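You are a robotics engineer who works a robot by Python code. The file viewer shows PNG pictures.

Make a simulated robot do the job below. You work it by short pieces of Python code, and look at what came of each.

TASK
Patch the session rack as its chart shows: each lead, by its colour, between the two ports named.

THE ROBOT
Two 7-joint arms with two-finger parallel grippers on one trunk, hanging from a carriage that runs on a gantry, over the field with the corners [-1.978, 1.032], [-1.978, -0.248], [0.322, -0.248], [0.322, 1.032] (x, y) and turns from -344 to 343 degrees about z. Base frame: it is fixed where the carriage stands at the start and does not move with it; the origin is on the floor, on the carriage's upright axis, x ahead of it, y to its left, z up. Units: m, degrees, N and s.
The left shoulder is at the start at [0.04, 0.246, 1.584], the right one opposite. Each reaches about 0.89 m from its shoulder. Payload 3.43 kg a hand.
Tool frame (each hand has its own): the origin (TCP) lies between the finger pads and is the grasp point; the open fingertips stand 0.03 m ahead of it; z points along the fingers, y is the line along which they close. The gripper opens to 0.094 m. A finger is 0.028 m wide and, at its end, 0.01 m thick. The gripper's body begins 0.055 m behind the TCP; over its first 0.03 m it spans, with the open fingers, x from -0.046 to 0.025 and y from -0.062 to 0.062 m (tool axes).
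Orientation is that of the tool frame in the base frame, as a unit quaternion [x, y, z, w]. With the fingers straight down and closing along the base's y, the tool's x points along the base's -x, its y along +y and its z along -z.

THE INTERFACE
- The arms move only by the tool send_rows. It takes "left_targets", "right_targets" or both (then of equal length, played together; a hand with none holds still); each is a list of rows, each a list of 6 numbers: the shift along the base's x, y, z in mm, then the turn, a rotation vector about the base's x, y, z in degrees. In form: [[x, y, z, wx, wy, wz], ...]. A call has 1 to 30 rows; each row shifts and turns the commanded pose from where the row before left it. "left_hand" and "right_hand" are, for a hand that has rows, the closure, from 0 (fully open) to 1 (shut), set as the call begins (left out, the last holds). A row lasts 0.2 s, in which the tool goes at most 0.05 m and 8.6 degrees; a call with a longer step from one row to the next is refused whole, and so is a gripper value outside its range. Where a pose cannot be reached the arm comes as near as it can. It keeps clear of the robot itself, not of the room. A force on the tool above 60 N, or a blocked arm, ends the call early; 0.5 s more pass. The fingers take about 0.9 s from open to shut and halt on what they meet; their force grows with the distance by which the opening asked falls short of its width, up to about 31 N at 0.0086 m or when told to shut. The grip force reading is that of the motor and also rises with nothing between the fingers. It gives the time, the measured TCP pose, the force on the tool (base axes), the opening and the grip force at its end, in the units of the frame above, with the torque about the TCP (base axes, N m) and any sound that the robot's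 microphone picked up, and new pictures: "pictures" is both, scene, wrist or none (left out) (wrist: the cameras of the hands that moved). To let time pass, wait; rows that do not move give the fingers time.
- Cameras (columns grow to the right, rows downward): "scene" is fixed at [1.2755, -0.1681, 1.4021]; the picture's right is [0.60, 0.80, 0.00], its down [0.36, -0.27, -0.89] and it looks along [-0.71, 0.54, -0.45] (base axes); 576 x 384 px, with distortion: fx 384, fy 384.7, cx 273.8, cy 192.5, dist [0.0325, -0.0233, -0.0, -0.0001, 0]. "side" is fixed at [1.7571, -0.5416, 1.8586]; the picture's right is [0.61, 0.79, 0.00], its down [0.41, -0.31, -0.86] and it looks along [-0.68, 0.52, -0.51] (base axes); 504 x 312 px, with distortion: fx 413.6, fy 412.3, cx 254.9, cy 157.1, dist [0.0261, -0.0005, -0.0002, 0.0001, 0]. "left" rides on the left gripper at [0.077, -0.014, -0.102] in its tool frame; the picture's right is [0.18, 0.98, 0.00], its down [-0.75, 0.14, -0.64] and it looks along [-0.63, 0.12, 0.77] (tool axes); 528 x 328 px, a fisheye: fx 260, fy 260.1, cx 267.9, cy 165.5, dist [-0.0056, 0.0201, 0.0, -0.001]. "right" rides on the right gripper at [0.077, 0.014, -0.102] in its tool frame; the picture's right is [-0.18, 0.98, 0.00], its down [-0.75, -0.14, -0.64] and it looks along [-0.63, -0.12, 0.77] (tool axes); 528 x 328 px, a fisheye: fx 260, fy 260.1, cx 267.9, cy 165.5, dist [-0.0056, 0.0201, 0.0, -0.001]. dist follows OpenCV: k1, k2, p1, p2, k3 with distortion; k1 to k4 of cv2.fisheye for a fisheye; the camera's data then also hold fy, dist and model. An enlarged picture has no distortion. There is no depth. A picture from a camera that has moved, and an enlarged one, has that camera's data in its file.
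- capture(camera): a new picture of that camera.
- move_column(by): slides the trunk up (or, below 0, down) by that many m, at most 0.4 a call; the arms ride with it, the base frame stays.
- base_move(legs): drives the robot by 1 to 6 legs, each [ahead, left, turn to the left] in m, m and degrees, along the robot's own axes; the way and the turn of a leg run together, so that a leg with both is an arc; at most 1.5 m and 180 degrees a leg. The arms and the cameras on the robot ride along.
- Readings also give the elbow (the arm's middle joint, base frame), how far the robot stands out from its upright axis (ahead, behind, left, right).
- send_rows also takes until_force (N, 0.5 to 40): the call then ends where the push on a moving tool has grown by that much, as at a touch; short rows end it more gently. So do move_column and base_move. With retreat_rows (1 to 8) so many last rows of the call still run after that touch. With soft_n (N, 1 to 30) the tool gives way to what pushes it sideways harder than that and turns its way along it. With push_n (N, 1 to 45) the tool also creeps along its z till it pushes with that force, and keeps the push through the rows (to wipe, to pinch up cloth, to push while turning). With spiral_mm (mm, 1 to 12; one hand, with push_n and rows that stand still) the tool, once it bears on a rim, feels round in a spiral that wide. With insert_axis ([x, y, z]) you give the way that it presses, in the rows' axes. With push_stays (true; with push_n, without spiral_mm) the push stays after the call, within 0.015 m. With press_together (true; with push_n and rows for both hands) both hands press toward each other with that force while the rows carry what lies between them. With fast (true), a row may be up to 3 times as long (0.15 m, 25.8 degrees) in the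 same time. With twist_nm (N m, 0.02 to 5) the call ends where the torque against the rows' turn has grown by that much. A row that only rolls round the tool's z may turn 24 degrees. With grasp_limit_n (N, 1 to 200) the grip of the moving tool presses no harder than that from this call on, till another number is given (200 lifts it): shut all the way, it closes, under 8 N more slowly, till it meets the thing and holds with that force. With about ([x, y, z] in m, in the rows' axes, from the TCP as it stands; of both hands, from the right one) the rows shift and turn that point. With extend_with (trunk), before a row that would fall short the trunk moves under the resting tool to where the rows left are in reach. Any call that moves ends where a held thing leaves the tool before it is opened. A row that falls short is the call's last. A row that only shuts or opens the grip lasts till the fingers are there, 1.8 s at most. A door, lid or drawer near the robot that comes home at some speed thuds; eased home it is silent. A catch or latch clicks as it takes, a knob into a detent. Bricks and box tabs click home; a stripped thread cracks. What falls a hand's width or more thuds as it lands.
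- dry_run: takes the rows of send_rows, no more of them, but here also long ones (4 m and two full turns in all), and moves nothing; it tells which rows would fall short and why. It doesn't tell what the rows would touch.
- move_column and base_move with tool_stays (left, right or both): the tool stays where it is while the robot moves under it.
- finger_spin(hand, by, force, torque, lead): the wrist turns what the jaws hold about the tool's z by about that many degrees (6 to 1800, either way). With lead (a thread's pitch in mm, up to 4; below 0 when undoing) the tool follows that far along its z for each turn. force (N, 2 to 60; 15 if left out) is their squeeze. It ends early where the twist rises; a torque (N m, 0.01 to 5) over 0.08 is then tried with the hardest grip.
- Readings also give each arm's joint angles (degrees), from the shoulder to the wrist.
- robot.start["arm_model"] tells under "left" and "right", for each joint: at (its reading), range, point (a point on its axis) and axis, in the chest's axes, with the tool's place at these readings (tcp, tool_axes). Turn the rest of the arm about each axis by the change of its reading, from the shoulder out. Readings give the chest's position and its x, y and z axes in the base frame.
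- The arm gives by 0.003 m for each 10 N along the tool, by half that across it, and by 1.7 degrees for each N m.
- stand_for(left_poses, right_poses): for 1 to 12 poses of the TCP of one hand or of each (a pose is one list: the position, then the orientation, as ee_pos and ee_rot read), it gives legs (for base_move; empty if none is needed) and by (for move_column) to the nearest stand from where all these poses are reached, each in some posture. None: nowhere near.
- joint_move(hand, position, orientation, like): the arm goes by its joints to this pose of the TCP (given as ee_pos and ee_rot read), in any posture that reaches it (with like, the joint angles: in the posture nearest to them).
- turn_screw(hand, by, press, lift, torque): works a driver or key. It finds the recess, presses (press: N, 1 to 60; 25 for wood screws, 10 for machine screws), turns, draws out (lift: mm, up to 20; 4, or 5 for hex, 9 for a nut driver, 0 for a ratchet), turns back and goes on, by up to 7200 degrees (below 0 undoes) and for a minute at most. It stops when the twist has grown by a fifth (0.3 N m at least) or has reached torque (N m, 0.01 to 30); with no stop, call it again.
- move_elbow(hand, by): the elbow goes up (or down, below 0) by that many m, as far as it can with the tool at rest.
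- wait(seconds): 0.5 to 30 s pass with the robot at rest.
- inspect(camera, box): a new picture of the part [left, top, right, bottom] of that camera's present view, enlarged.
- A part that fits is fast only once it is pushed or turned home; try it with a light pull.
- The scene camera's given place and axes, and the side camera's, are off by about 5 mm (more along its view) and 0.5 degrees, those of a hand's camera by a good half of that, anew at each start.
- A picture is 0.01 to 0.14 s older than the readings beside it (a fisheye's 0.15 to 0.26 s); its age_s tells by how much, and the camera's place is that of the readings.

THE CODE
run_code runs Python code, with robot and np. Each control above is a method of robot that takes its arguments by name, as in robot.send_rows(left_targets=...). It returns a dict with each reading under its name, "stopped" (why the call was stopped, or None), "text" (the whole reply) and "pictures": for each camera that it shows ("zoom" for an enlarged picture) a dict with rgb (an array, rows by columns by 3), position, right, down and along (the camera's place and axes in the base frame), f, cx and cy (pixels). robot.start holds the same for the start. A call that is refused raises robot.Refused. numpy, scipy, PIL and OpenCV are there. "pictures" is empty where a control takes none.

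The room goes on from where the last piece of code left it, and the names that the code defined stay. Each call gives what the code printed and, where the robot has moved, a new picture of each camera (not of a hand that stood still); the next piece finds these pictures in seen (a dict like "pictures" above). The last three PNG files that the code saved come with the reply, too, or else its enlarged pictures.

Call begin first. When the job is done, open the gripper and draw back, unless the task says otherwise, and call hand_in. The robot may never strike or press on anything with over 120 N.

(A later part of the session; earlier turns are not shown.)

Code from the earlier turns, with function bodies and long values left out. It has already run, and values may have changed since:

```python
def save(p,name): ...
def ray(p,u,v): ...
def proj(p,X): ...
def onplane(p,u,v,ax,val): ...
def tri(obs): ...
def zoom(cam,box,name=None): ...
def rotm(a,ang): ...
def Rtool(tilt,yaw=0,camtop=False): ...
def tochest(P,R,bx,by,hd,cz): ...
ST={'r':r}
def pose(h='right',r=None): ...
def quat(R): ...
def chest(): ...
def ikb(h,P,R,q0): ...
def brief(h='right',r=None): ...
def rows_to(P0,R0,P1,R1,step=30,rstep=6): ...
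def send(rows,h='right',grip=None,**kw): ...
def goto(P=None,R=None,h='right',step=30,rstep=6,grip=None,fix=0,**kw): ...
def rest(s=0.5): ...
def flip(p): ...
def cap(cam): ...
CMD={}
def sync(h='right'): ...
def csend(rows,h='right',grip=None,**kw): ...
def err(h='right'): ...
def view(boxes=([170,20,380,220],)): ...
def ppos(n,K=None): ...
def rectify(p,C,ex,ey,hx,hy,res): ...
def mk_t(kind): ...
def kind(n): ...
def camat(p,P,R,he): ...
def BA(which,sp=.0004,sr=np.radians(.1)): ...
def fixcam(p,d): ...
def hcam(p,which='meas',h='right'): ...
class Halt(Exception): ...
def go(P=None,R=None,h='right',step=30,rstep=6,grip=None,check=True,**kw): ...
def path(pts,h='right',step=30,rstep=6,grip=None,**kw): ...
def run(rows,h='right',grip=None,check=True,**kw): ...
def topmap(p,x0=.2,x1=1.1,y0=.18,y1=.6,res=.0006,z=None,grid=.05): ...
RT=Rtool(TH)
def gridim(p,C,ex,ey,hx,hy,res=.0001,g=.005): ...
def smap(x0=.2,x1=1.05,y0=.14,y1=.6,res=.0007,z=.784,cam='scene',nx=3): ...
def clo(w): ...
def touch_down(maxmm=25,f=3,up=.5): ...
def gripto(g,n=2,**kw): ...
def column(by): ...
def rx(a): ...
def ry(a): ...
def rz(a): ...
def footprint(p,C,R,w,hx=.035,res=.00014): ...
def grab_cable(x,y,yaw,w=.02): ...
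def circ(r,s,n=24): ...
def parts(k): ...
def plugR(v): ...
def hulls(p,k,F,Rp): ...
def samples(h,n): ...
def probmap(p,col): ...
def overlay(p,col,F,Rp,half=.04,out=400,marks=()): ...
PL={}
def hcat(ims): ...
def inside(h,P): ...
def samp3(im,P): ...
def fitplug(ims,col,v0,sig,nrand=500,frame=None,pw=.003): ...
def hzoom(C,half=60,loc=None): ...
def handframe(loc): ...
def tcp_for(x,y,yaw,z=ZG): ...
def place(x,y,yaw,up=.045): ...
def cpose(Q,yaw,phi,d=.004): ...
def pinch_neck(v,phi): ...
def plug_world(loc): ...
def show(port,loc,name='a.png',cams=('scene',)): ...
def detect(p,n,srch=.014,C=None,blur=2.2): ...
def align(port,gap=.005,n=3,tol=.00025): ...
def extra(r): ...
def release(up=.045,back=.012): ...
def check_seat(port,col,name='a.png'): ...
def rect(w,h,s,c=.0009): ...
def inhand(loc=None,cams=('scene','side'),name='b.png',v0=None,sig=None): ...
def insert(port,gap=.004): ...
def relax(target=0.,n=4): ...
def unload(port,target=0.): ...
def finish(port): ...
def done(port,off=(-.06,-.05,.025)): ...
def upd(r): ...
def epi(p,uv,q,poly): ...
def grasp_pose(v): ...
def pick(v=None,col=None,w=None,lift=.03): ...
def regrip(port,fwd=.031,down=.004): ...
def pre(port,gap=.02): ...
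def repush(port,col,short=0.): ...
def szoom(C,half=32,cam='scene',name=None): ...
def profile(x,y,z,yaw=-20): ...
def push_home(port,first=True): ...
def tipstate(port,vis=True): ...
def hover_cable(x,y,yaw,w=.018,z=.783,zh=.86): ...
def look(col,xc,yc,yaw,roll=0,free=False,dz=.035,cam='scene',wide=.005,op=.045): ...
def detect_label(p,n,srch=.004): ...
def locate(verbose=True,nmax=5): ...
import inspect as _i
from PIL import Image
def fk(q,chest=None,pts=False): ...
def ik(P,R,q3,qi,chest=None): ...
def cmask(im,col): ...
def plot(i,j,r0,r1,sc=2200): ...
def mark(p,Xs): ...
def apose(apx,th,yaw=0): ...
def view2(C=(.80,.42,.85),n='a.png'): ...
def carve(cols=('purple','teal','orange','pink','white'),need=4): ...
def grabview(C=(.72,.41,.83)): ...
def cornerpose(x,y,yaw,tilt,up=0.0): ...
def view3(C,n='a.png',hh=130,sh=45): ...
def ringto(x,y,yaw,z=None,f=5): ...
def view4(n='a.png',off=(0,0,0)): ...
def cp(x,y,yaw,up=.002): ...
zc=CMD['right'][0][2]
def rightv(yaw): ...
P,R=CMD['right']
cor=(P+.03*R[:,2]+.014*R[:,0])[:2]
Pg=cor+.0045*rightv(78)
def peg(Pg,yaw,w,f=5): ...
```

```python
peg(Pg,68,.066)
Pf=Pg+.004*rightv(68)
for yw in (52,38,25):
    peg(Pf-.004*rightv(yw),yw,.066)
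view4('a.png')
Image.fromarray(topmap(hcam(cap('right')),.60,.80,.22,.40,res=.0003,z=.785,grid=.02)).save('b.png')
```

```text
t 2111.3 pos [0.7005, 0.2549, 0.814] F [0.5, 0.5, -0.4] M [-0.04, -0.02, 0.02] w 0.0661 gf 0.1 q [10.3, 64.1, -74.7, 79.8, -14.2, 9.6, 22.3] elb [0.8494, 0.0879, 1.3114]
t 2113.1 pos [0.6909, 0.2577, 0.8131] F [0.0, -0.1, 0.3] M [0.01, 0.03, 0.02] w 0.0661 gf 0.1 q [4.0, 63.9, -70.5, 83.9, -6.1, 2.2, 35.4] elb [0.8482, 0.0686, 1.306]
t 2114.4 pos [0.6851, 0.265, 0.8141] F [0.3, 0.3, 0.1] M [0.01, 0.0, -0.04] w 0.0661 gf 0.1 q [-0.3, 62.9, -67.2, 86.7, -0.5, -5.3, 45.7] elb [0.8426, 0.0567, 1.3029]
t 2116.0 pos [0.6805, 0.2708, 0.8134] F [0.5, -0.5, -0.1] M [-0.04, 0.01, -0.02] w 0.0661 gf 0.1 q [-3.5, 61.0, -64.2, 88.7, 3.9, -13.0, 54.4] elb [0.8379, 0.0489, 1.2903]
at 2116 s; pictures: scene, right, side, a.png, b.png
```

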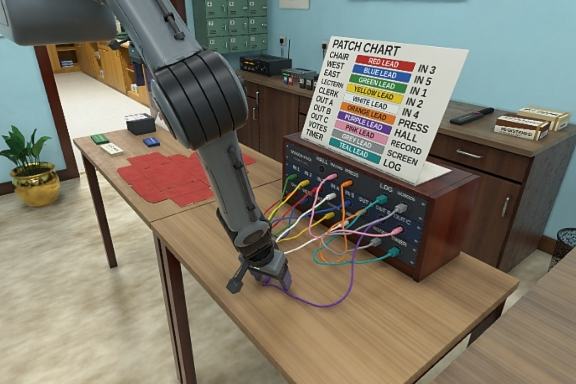

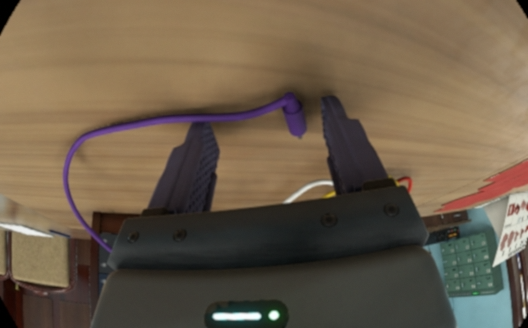

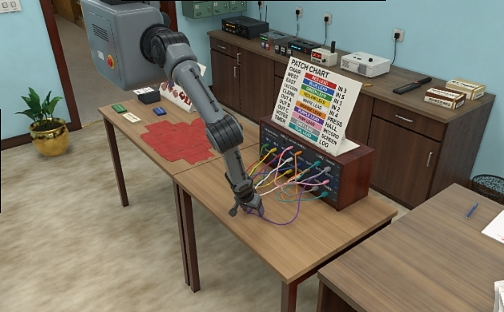

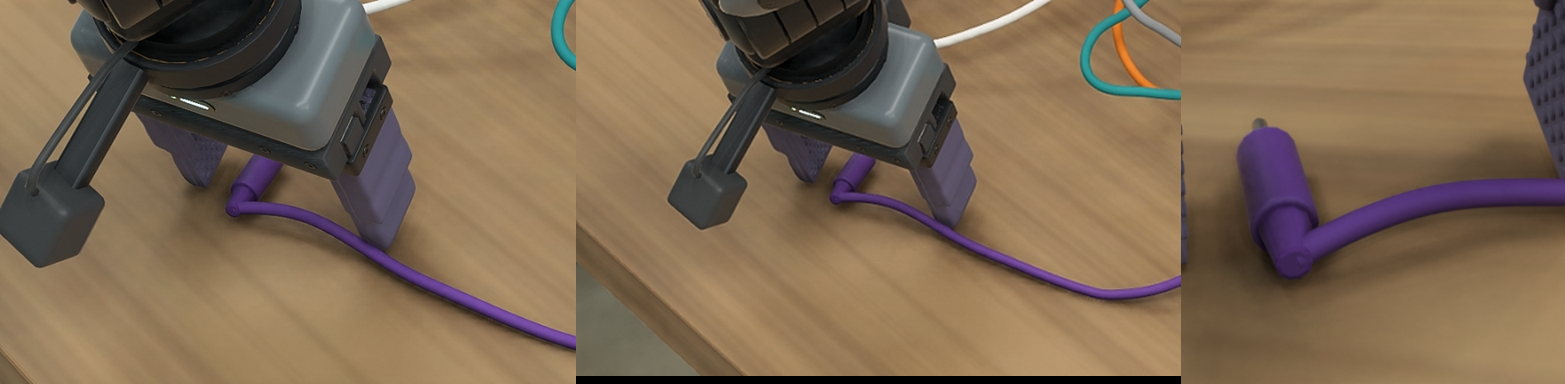

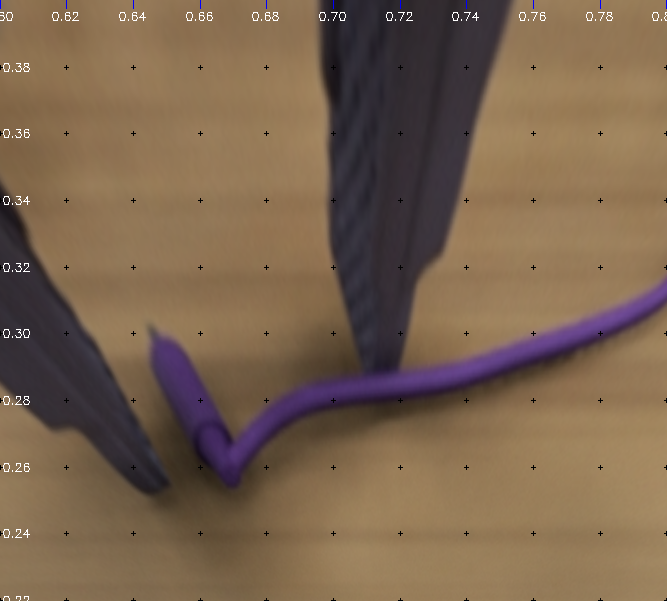

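```python
Pq=Pf-.004*rightv(25)
peg(Pq-.024*rightv(25),25,.042)
view4('a.png')
peg(Pq-.041*rightv(25),25,.022)
view4('b.png')
```

```text
t 2117.4 pos [0.6695, 0.2676, 0.8137] F [0.1, -0.2, 1.4] M [0.03, 0.02, 0.0] w 0.0425 gf 0.0 q [-4.1, 60.5, -64.4, 89.9, 4.8, -14.5, 53.8] elb [0.8368, 0.0467, 1.2887]
t 2118.3 pos [0.662, 0.2637, 0.8136] F [-0.7, -1.1, 0.4] M [-0.01, -0.03, 0.03] w 0.0225 gf 0.0 q [-4.4, 60.2, -64.6, 90.5, 5.4, -15.3, 53.4] elb [0.8347, 0.0464, 1.2869]
at 2118 s; pictures: scene, right, side, a.png, b.png
```

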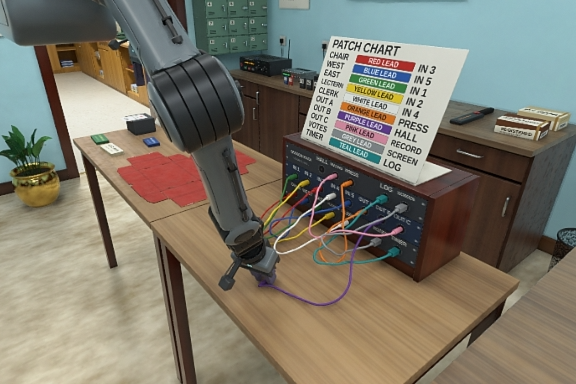

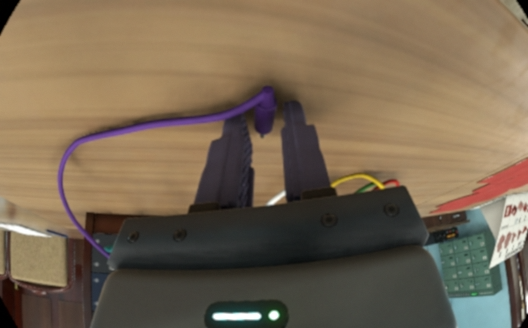

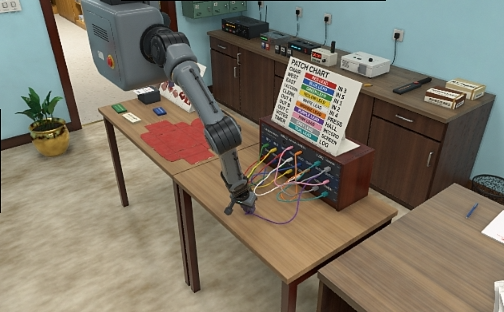

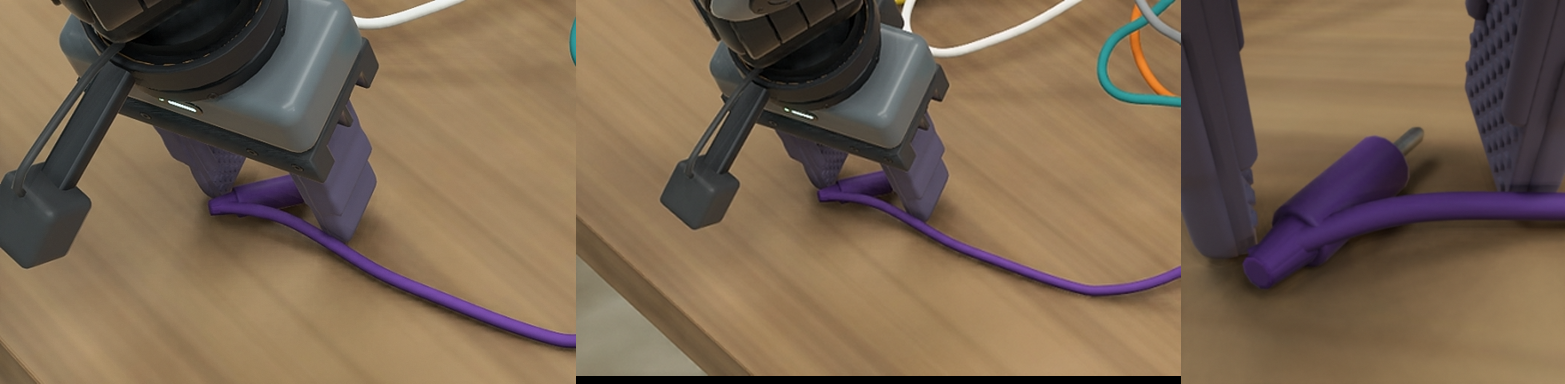

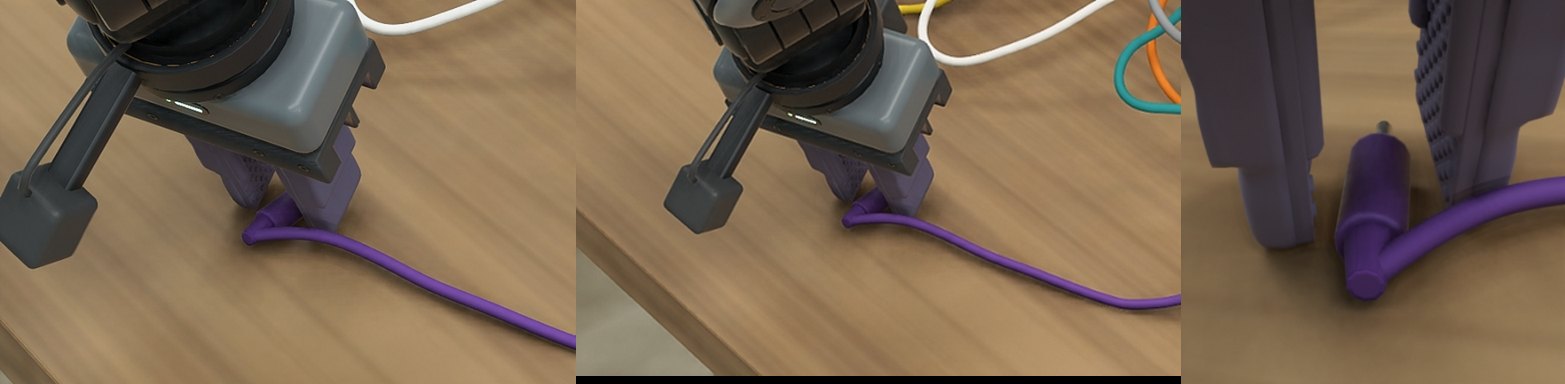

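```python
peg(Pq-.045*rightv(25),25,.015)
PL['col']='purple'
rest()
def fitloose(y0=.026):
    inhand(v0=np.array([0,y0,-.0275,0,0,0]),sig=(.001,.003,.0006,4,2,0))
fitloose()
```

```text
t 2119.1 pos [0.6621, 0.2636, 0.8135] F [0.1, -0.6, -0.7] M [0.01, 0.01, -0.01] w 0.0157 gf 0.0 q [-4.5, 60.2, -64.6, 90.5, 5.4, -15.3, 53.4] elb [0.8347, 0.0464, 1.2869]
no rings
in hand [  0.62  20.03 -28.  ] [-6.2  1.2  0. ] score 0.98
at 2120 s; pictures: scene, right, side, b.png
```

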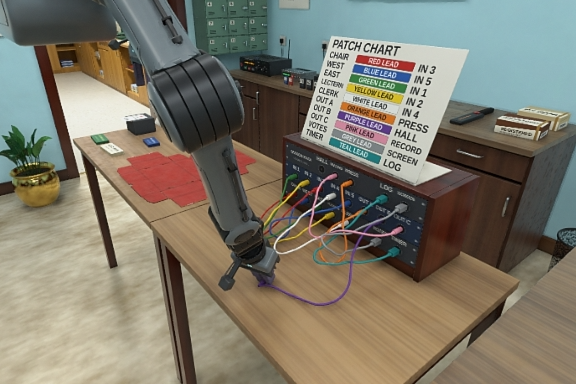

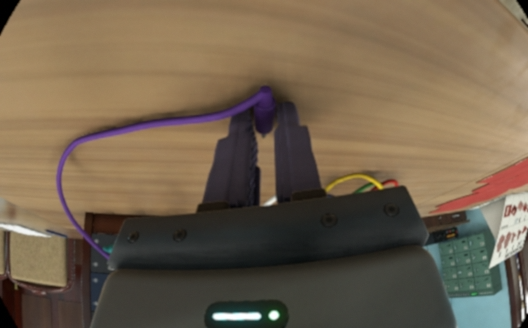

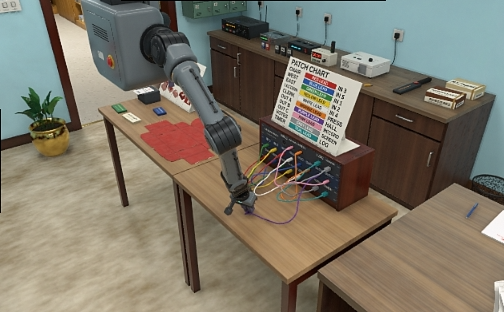

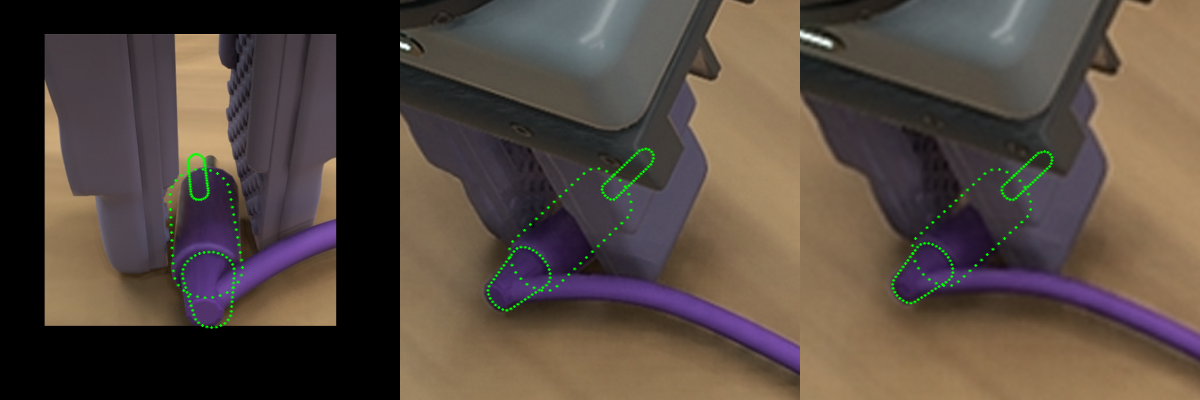

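```python
Pr=Pq-.045*rightv(25)
peg(Pr,34,.0165); peg(Pr,43,.0165)
rest(); fitloose()
```

```text
t 2120.8 pos [0.6637, 0.2619, 0.8142] F [-0.4, -0.7, -0.3] M [-0.01, 0.03, -0.01] w 0.0167 gf 0.2 q [-2.4, 61.2, -66.0, 89.4, 2.0, -10.5, 47.5] elb [0.8414, 0.0515, 1.2899]
t 2122.1 pos [0.6631, 0.2611, 0.8145] F [1.1, 0.2, -0.3] M [0.01, 0.01, -0.01] w 0.0167 gf 0.0 q [1.5, 62.2, -69.6, 87.9, -1.1, -5.9, 42.0] elb [0.8431, 0.0611, 1.2985]
loc ['VOTES*'] [ 0.89 -0.06 -0.24] res 0.01
in hand [  0.51  22.16 -27.73] [-7.2  0.2  0. ] score 0.82
at 2123 s; pictures: scene, right, side, b.png
```

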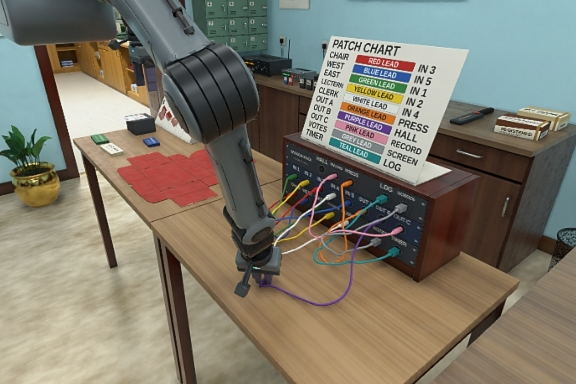

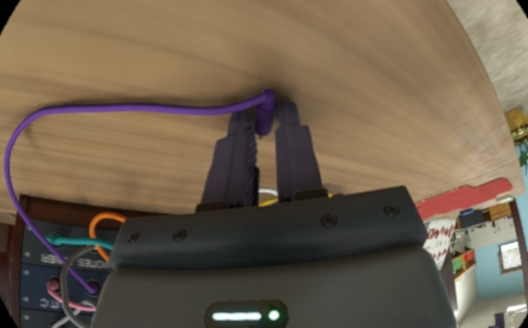

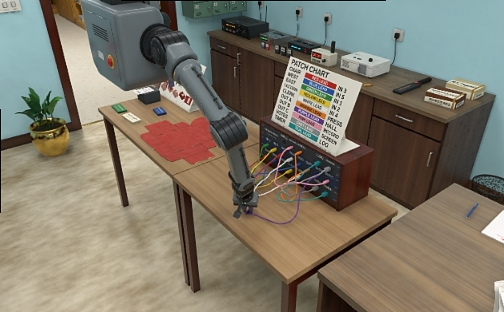

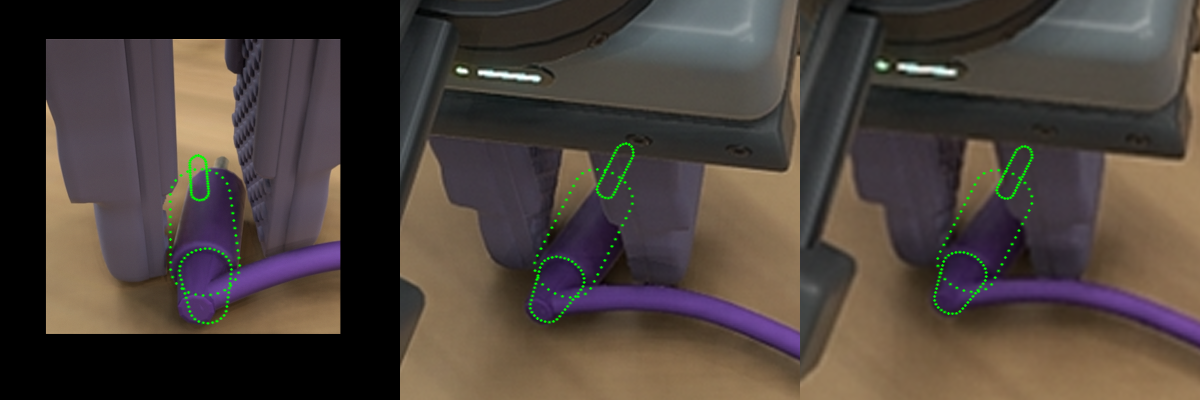

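```python
gripto(clo(.0112),4); brief()
c0=Pr-.00825*rightv(43)
P,R=cornerpose(c0[0],c0[1],66,62); P[2]=zc
go(P,R,step=3,rstep=3,until_force=5)
gripto(clo(.0155),4); robot.wait(seconds=.5)
rest(); brief(); fitloose(.028)
```

```text
t 2124.4 pos [0.6633, 0.2614, 0.8146] F [-1.0, 0.1, -0.2] M [-0.01, -0.03, 0.01] w 0.0247 gf 0.1 q [1.5, 62.2, -69.5, 87.9, -1.2, -5.9, 42.0] elb [0.8431, 0.0611, 1.2985]
t 2128.7 pos [0.6646, 0.2612, 0.815] F [-0.7, 0.8, 0.0] M [0.0, -0.02, -0.04] w 0.0153 gf 0.1 q [9.7, 62.1, -73.5, 83.1, -13.8, 4.3, 24.9] elb [0.8441, 0.0845, 1.3009]
no rings
in hand [ -0.09  22.85 -27.63] [-0.  -0.4  0. ] score 1.09
at 2129 s; pictures: scene, right, side, b.png
```

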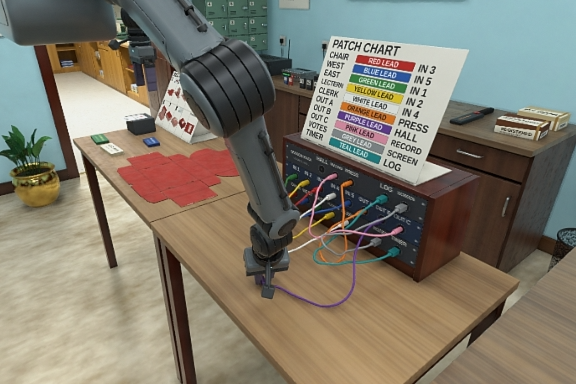

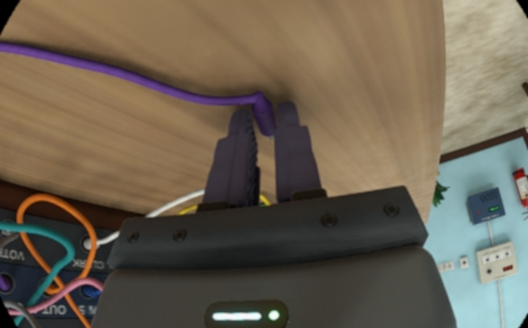

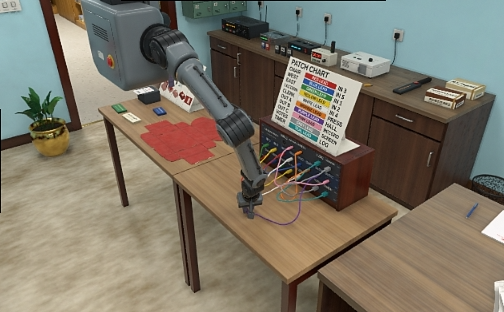

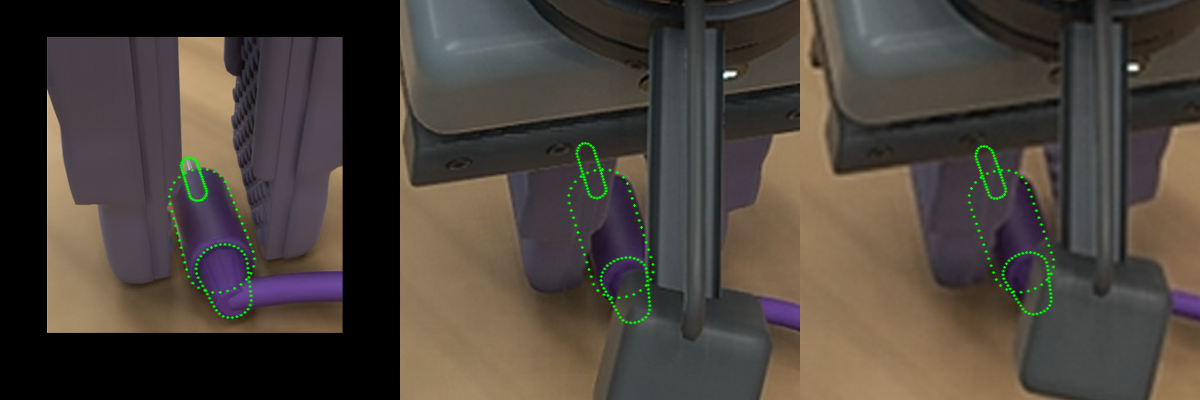

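```python
P,R=CMD['right']; d=np.array([-np.sin(np.radians(66)),np.cos(np.radians(66)),0])
go(P-.007*d,R,step=3); robot.wait(seconds=.5)
rest(); brief(); fitloose(.028)
```

```text
t 2130.5 pos [0.6704, 0.259, 0.814] F [0.1, 0.8, 0.0] M [0.0, 0.03, 0.0] w 0.0153 gf 0.1 q [9.4, 62.5, -73.5, 82.8, -13.6, 5.1, 24.7] elb [0.8437, 0.0825, 1.3048]
no rings
in hand [  0.32  28.96 -27.36] [-1.4 -0.2  0. ] score 1.13
at 2131 s; pictures: scene, right, side, b.png
```

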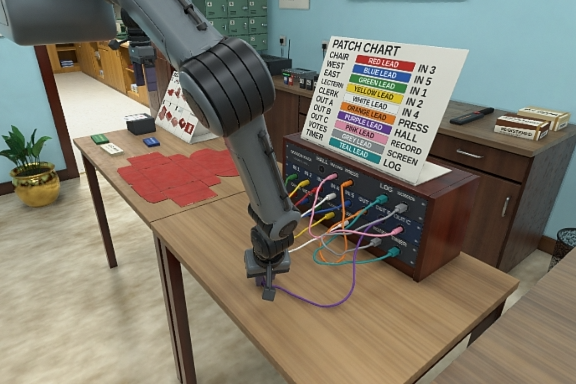

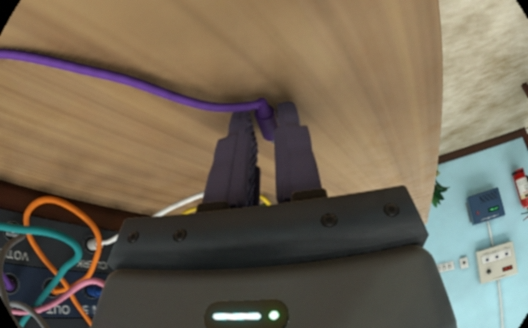

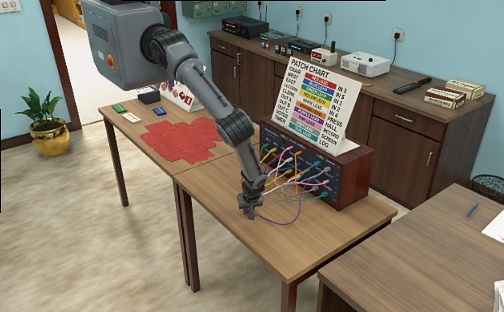

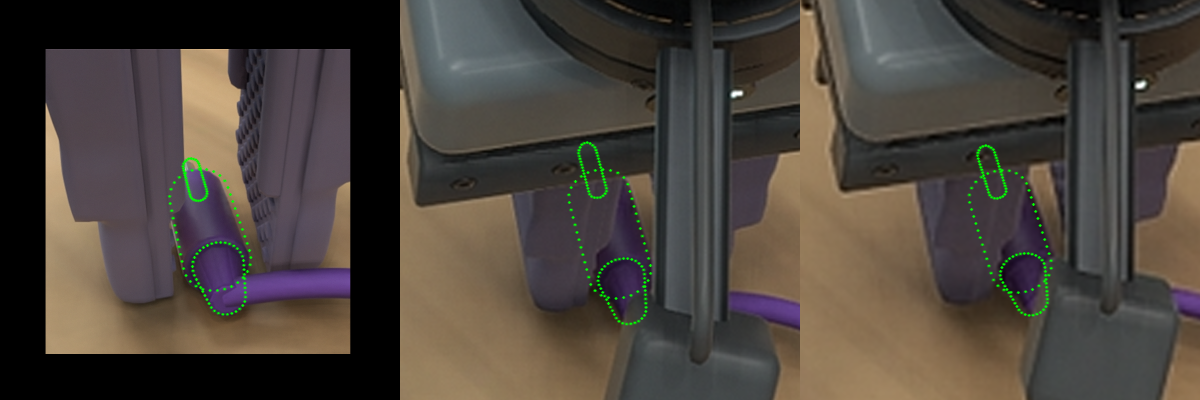

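```python
touch_down(6,2.0,0.4)
gripto(1.0,6); brief()
P,R=CMD['right']
path([(P+np.array([.01,0,.03]),R),([.76,.26,.92],Rtool(62,30)),([.78,.27,.97],Rtool(62,-10))],step=10); brief()
view2((.76,.40,.88))
```

```text
STOPPED: stopped in row 2 (right hand): the force on the tool changed
touch 0.8123
t 2133.8 pos [0.6693, 0.2598, 0.8123] F [0.2, 0.4, -0.9] M [-0.03, 0.0, -0.01] w 0.0102 gf 30.8 q [9.4, 62.4, -73.5, 82.6, -13.6, 5.2, 24.6] elb [0.8406, 0.0853, 1.2998]
t 2138.9 pos [0.7814, 0.2702, 0.9694] F [-0.4, -0.2, -0.2] M [-0.03, -0.02, -0.02] w 0.0102 gf 31.1 q [-3.9, 90.0, -66.5, 115.9, 9.3, -30.5, 95.1] elb [0.8945, 0.0579, 1.4481]
at 2139 s; pictures: scene, right, side, a.png
```

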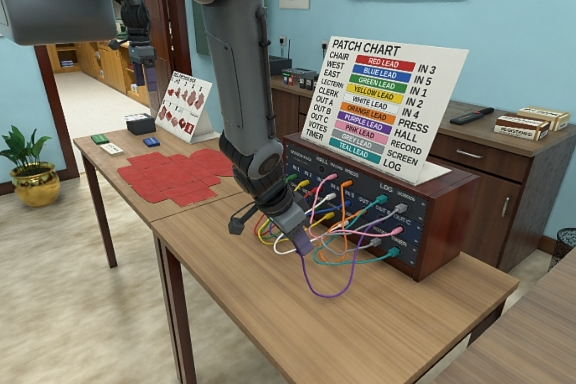

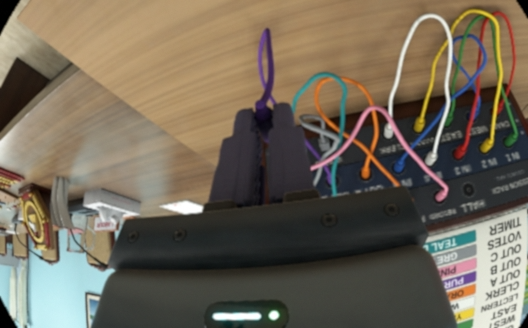

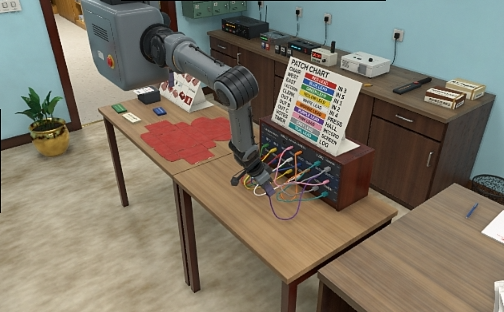

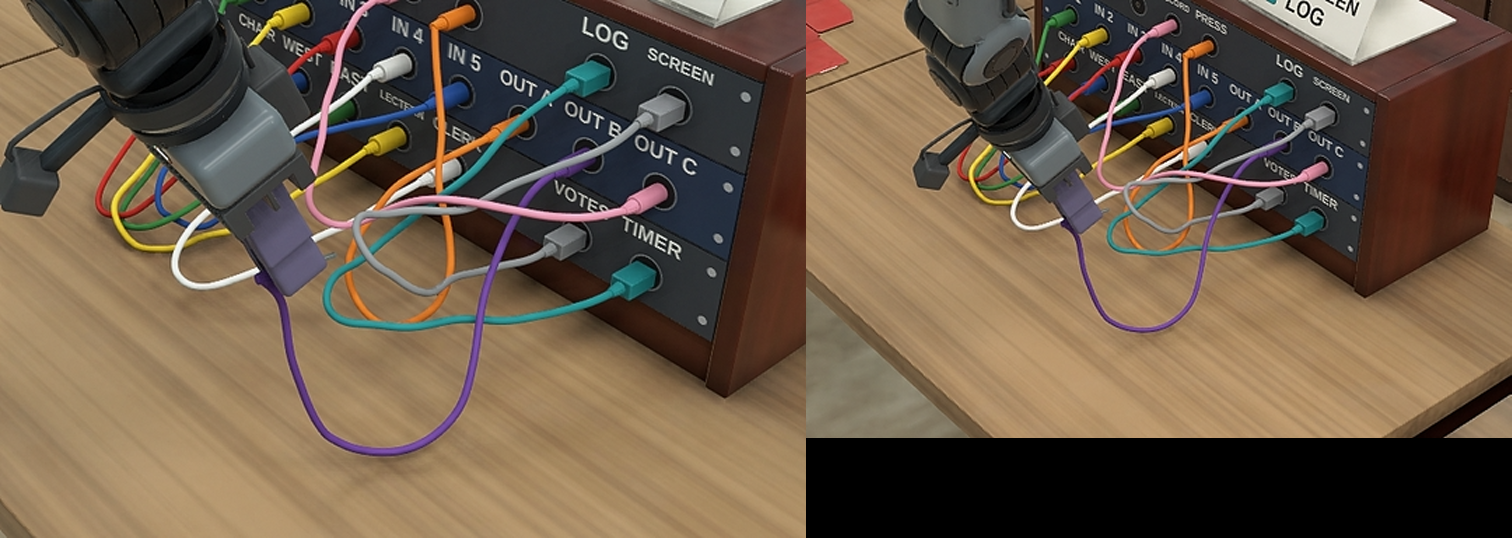

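```python
PL['col']='purple'; PL['gw']=ST['r']['right_gripper_width']
profile(.79,.245,.92,-20); brief()
```

```text
loc ['HALL', 'RECORD*', 'IN4*', 'HALL*', 'IN3*'] [ 0.09 -0.2  -0.24] res 0.03
in hand [  0.04  30.13 -27.21] [ 0.  -0.3  0. ] score 1.33
t 2141.0 pos [0.7793, 0.2176, 0.9206] F [0.0, -0.3, -0.2] M [-0.03, -0.03, -0.03] w 0.0102 gf 31.0 q [-9.3, 82.5, -70.8, 110.9, 20.8, -35.1, 96.2] elb [0.8865, 0.0445, 1.4101]
at 2141 s; pictures: scene, right, side, b.png
```

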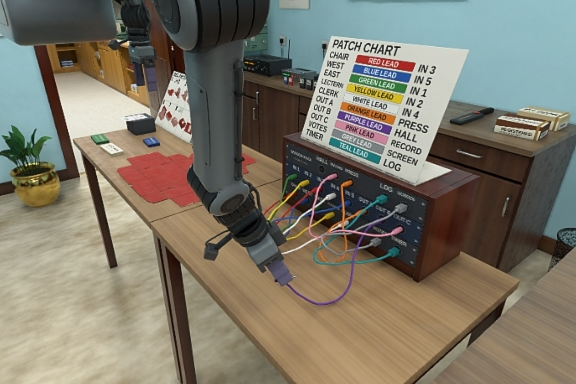

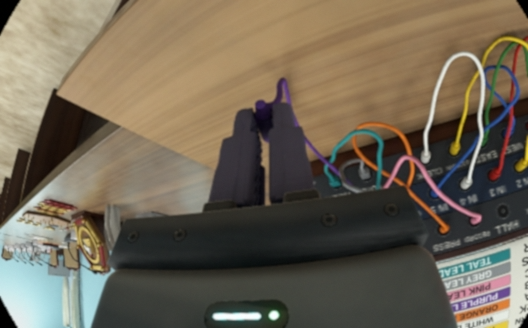

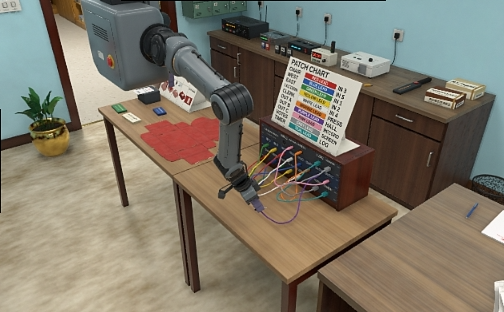

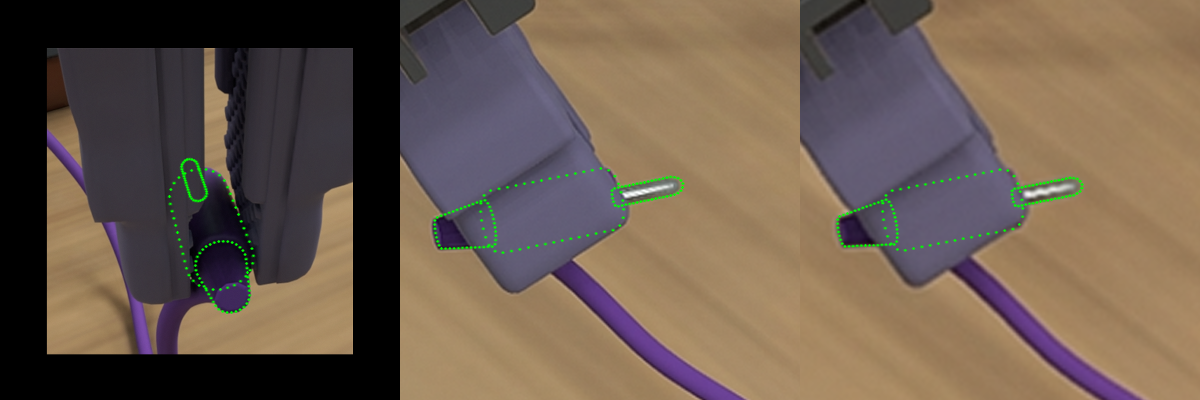

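```python
upd(robot.move_column(by=1.50-ST['r']['chest position'][2],tool_stays='right'));sync()
path([([.78,.28,1.02],Rtool(62,-10)),([.76,.38,1.10],RT)],step=10); brief()
go([.70,.43,1.11],RT,step=8,until_force=3); brief()
go([.62,.45,1.08],RT,step=8,until_force=3); brief()
view2((.73,.44,.93))
```

```text
t 2147.3 pos [0.761, 0.378, 1.1024] F [-0.3, -0.3, 0.6] M [-0.01, 0.02, 0.0] w 0.0102 gf 30.8 q [10.0, 95.8, -50.0, 122.1, -24.1, -24.4, 104.6] elb [0.8973, 0.0647, 1.512]
t 2150.8 pos [0.7006, 0.4307, 1.1111] F [-0.7, 1.0, -0.2] M [0.03, -0.01, -0.01] w 0.0102 gf 30.8 q [18.2, 80.2, -42.7, 120.3, -45.4, -33.0, 109.9] elb [0.8862, 0.0967, 1.4324]
t 2154.7 pos [0.6196, 0.4494, 1.0819] F [-0.5, 0.8, -0.2] M [-0.01, 0.01, -0.04] w 0.0102 gf 30.9 q [22.7, 63.4, -45.0, 117.3, -53.9, -46.0, 112.1] elb [0.847, 0.1341, 1.3495]
at 2155 s; pictures: scene, right, left, side, a.png
```

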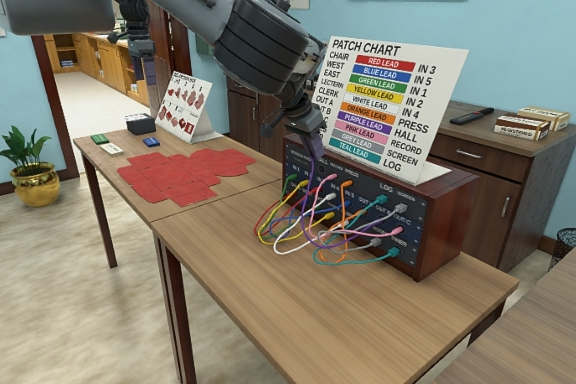

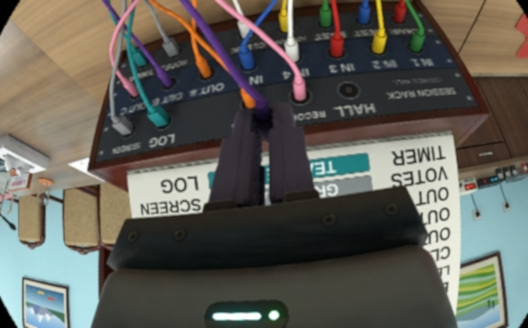

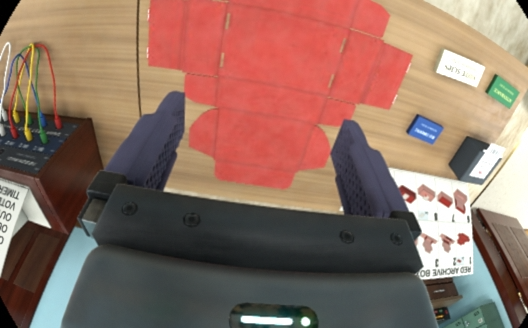

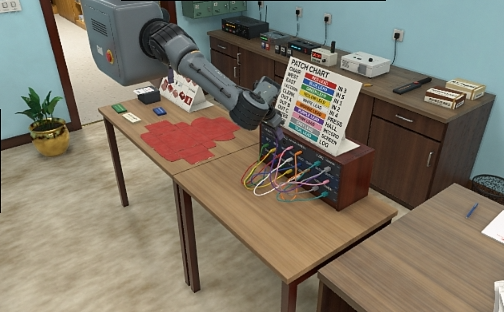

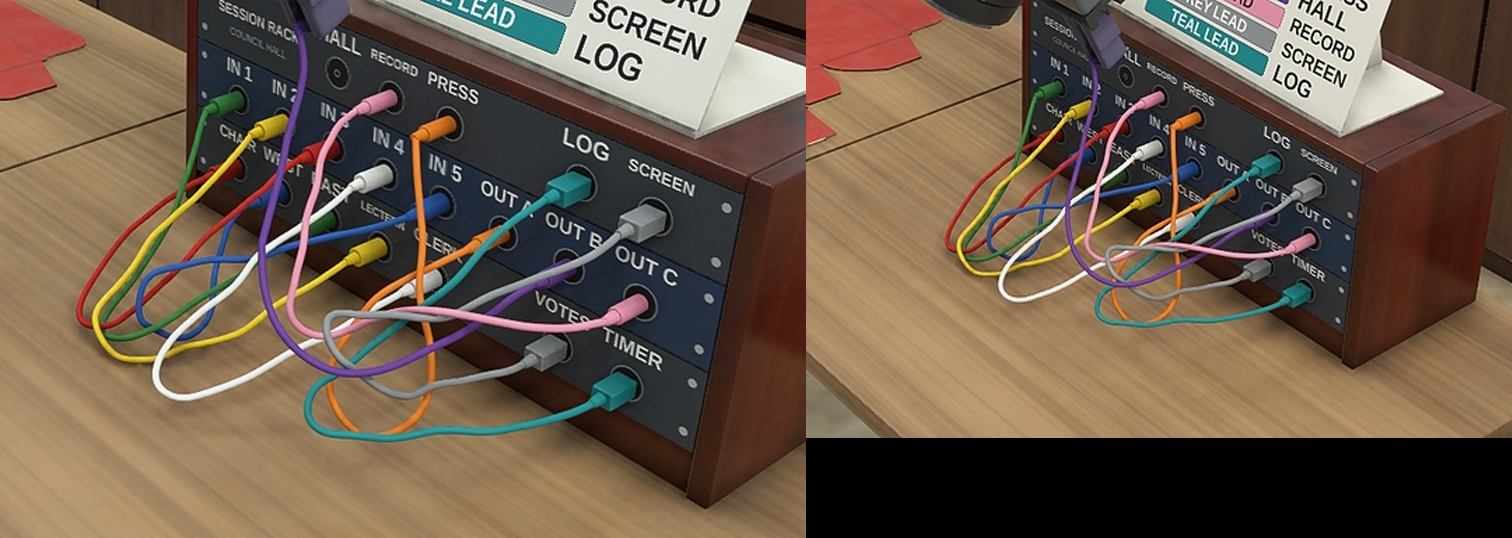

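```python
Pp,Rp=pre('HALL',.015)
go([.56,.47,1.04],RT,step=8,until_force=3); brief()
go(Pp,Rp,step=6,until_force=3); brief()
rest(); print(ST['r'].get('right_mean force'))
view2((.70,.45,.92))
```

```text
t 2158.2 pos [0.5616, 0.4689, 1.0401] F [1.6, -1.2, -1.2] M [-0.03, -0.07, 0.04] w 0.0102 gf 30.6 q [24.9, 51.5, -50.5, 109.6, -49.6, -53.4, 106.9] elb [0.8075, 0.1624, 1.2977]
t 2161.2 pos [0.54, 0.5026, 0.9923] F [0.0, -0.4, -0.2] M [0.01, 0.01, -0.01] w 0.0102 gf 30.9 q [27.2, 44.0, -55.4, 96.9, -38.0, -51.9, 95.5] elb [0.7706, 0.1812, 1.2748]
[0.28, 0.42, -0.12]
at 2162 s; pictures: scene, right, side, a.png
```

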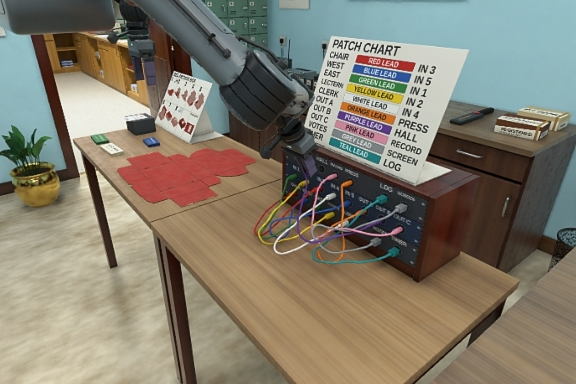

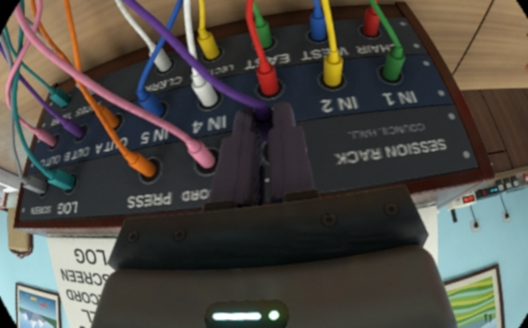

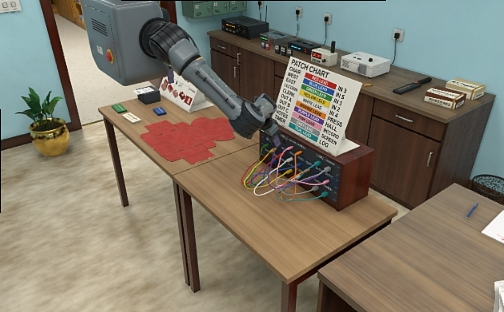

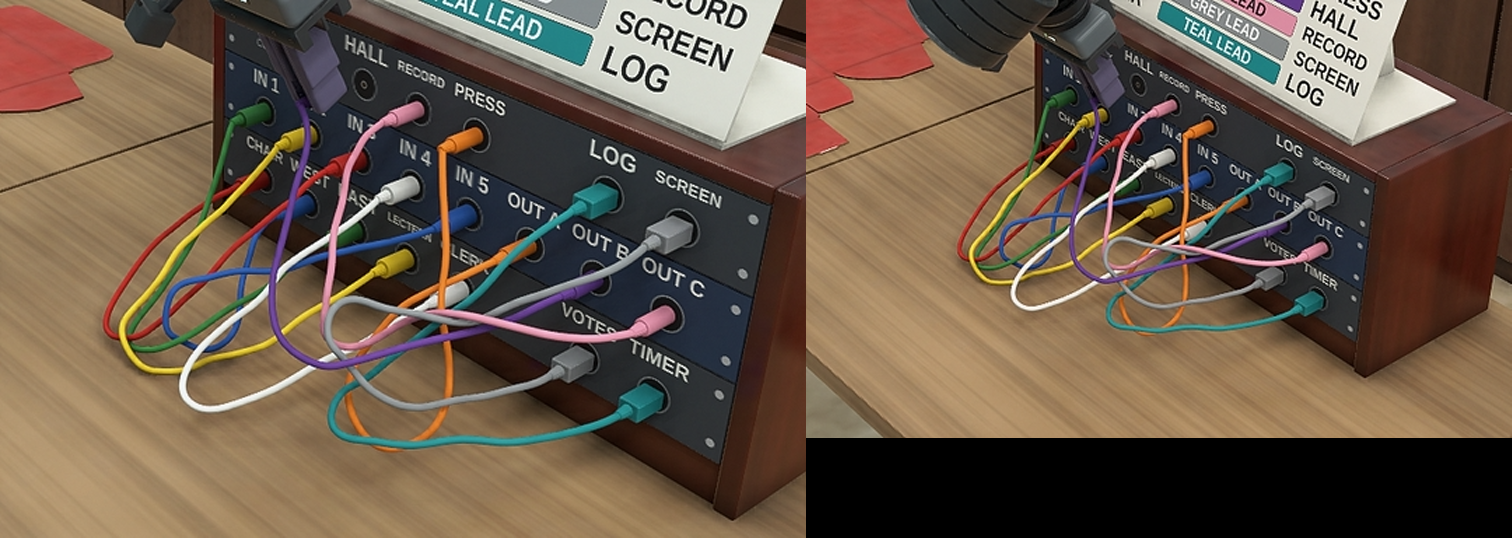

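```python
insert('HALL')
```

```text
loc ['IN2*', 'PRESS*', 'IN1*', 'EAST*', 'CHAIR*'] [-0.11 -0.92 -0.26] res 0.03
tip-port [ 0.46 -7.21  1.32] rot [-0.21 -0.16  0.17]
loc ['IN2*', 'PRESS*', 'IN1*', 'EAST*', 'CHAIR*'] [-0.55  1.05  0.64] res 0.02
tip-port [ 0.42 -3.72  0.06] rot [-0.17 -0.16  0.17]
(-0.0,4.3,0.1|1,-2,-2) (-0.0,8.6,0.2|1,-5,-1) unloaded [0.67, -0.58, -0.94]
(-0.1,8.6,0.2|0,-0,-1) regripped: h [  0.3  30.4 -22. ] [-0.09, 0.07, -0.26] 0.0106
(0.2,8.6,-0.2|-0,-0,0) (0.2,8.7,-0.2|-0,-3,0) (0.2,9.2,-0.2|-0,-6,-0) (0.1,9.8,-0.2|-0,-8,-1) (0.1,10.4,-0.2|-0,-10,-2) HEARD snap
(0.2,14.2,0.0|0,-9,-3) (0.2,15.1,0.3|-1,-10,-4) (0.2,15.1,0.1|-1,-17,1) snap True depth 15.1 of 14
unloaded [-0.05, 2.41, -0.17]
(0.2,15.2,0.4|-1,3,-0) unloaded [-0.27, 0.07, -0.42]
at 2189 s; pictures: scene, right, side, 5782_zoom.png, 5783_zoom.png, 5784_zoom.png
```

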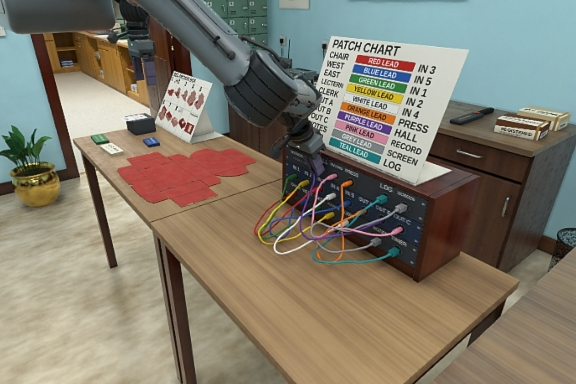

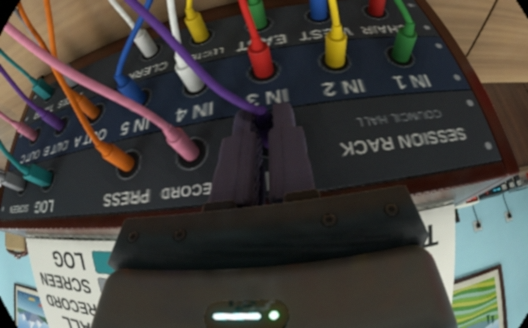

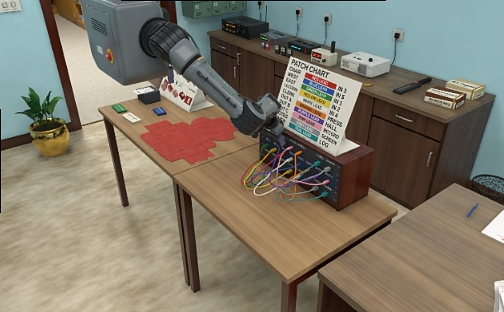

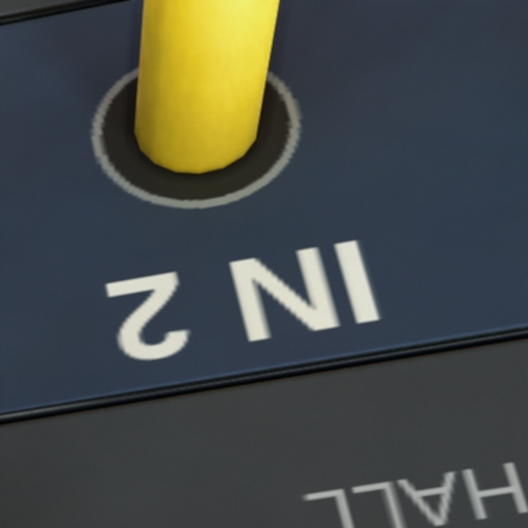

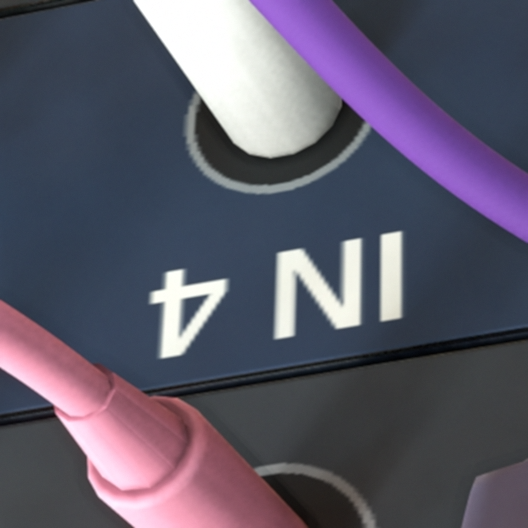

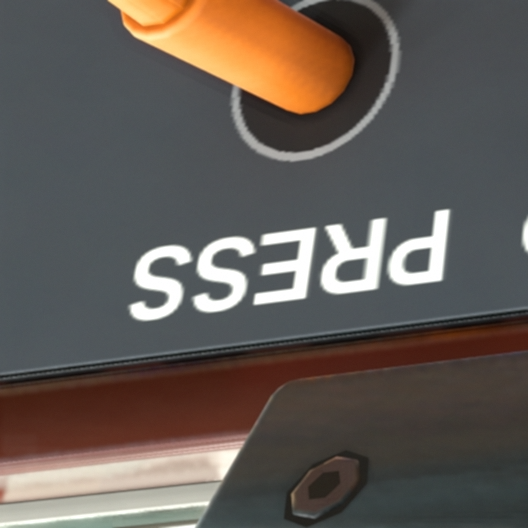

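```python
done('HALL',(-.05,-.06,.045))
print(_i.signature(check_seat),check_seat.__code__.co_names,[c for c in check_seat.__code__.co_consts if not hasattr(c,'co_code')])
```

```text
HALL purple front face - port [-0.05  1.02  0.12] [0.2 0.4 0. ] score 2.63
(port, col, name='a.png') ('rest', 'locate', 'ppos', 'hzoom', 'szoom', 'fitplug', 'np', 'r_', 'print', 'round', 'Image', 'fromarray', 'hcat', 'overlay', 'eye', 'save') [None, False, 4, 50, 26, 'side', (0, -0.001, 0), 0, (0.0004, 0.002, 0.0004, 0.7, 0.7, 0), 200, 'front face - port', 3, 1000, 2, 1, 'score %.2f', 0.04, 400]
at 2193 s; pictures: scene, right, side, a.png
```

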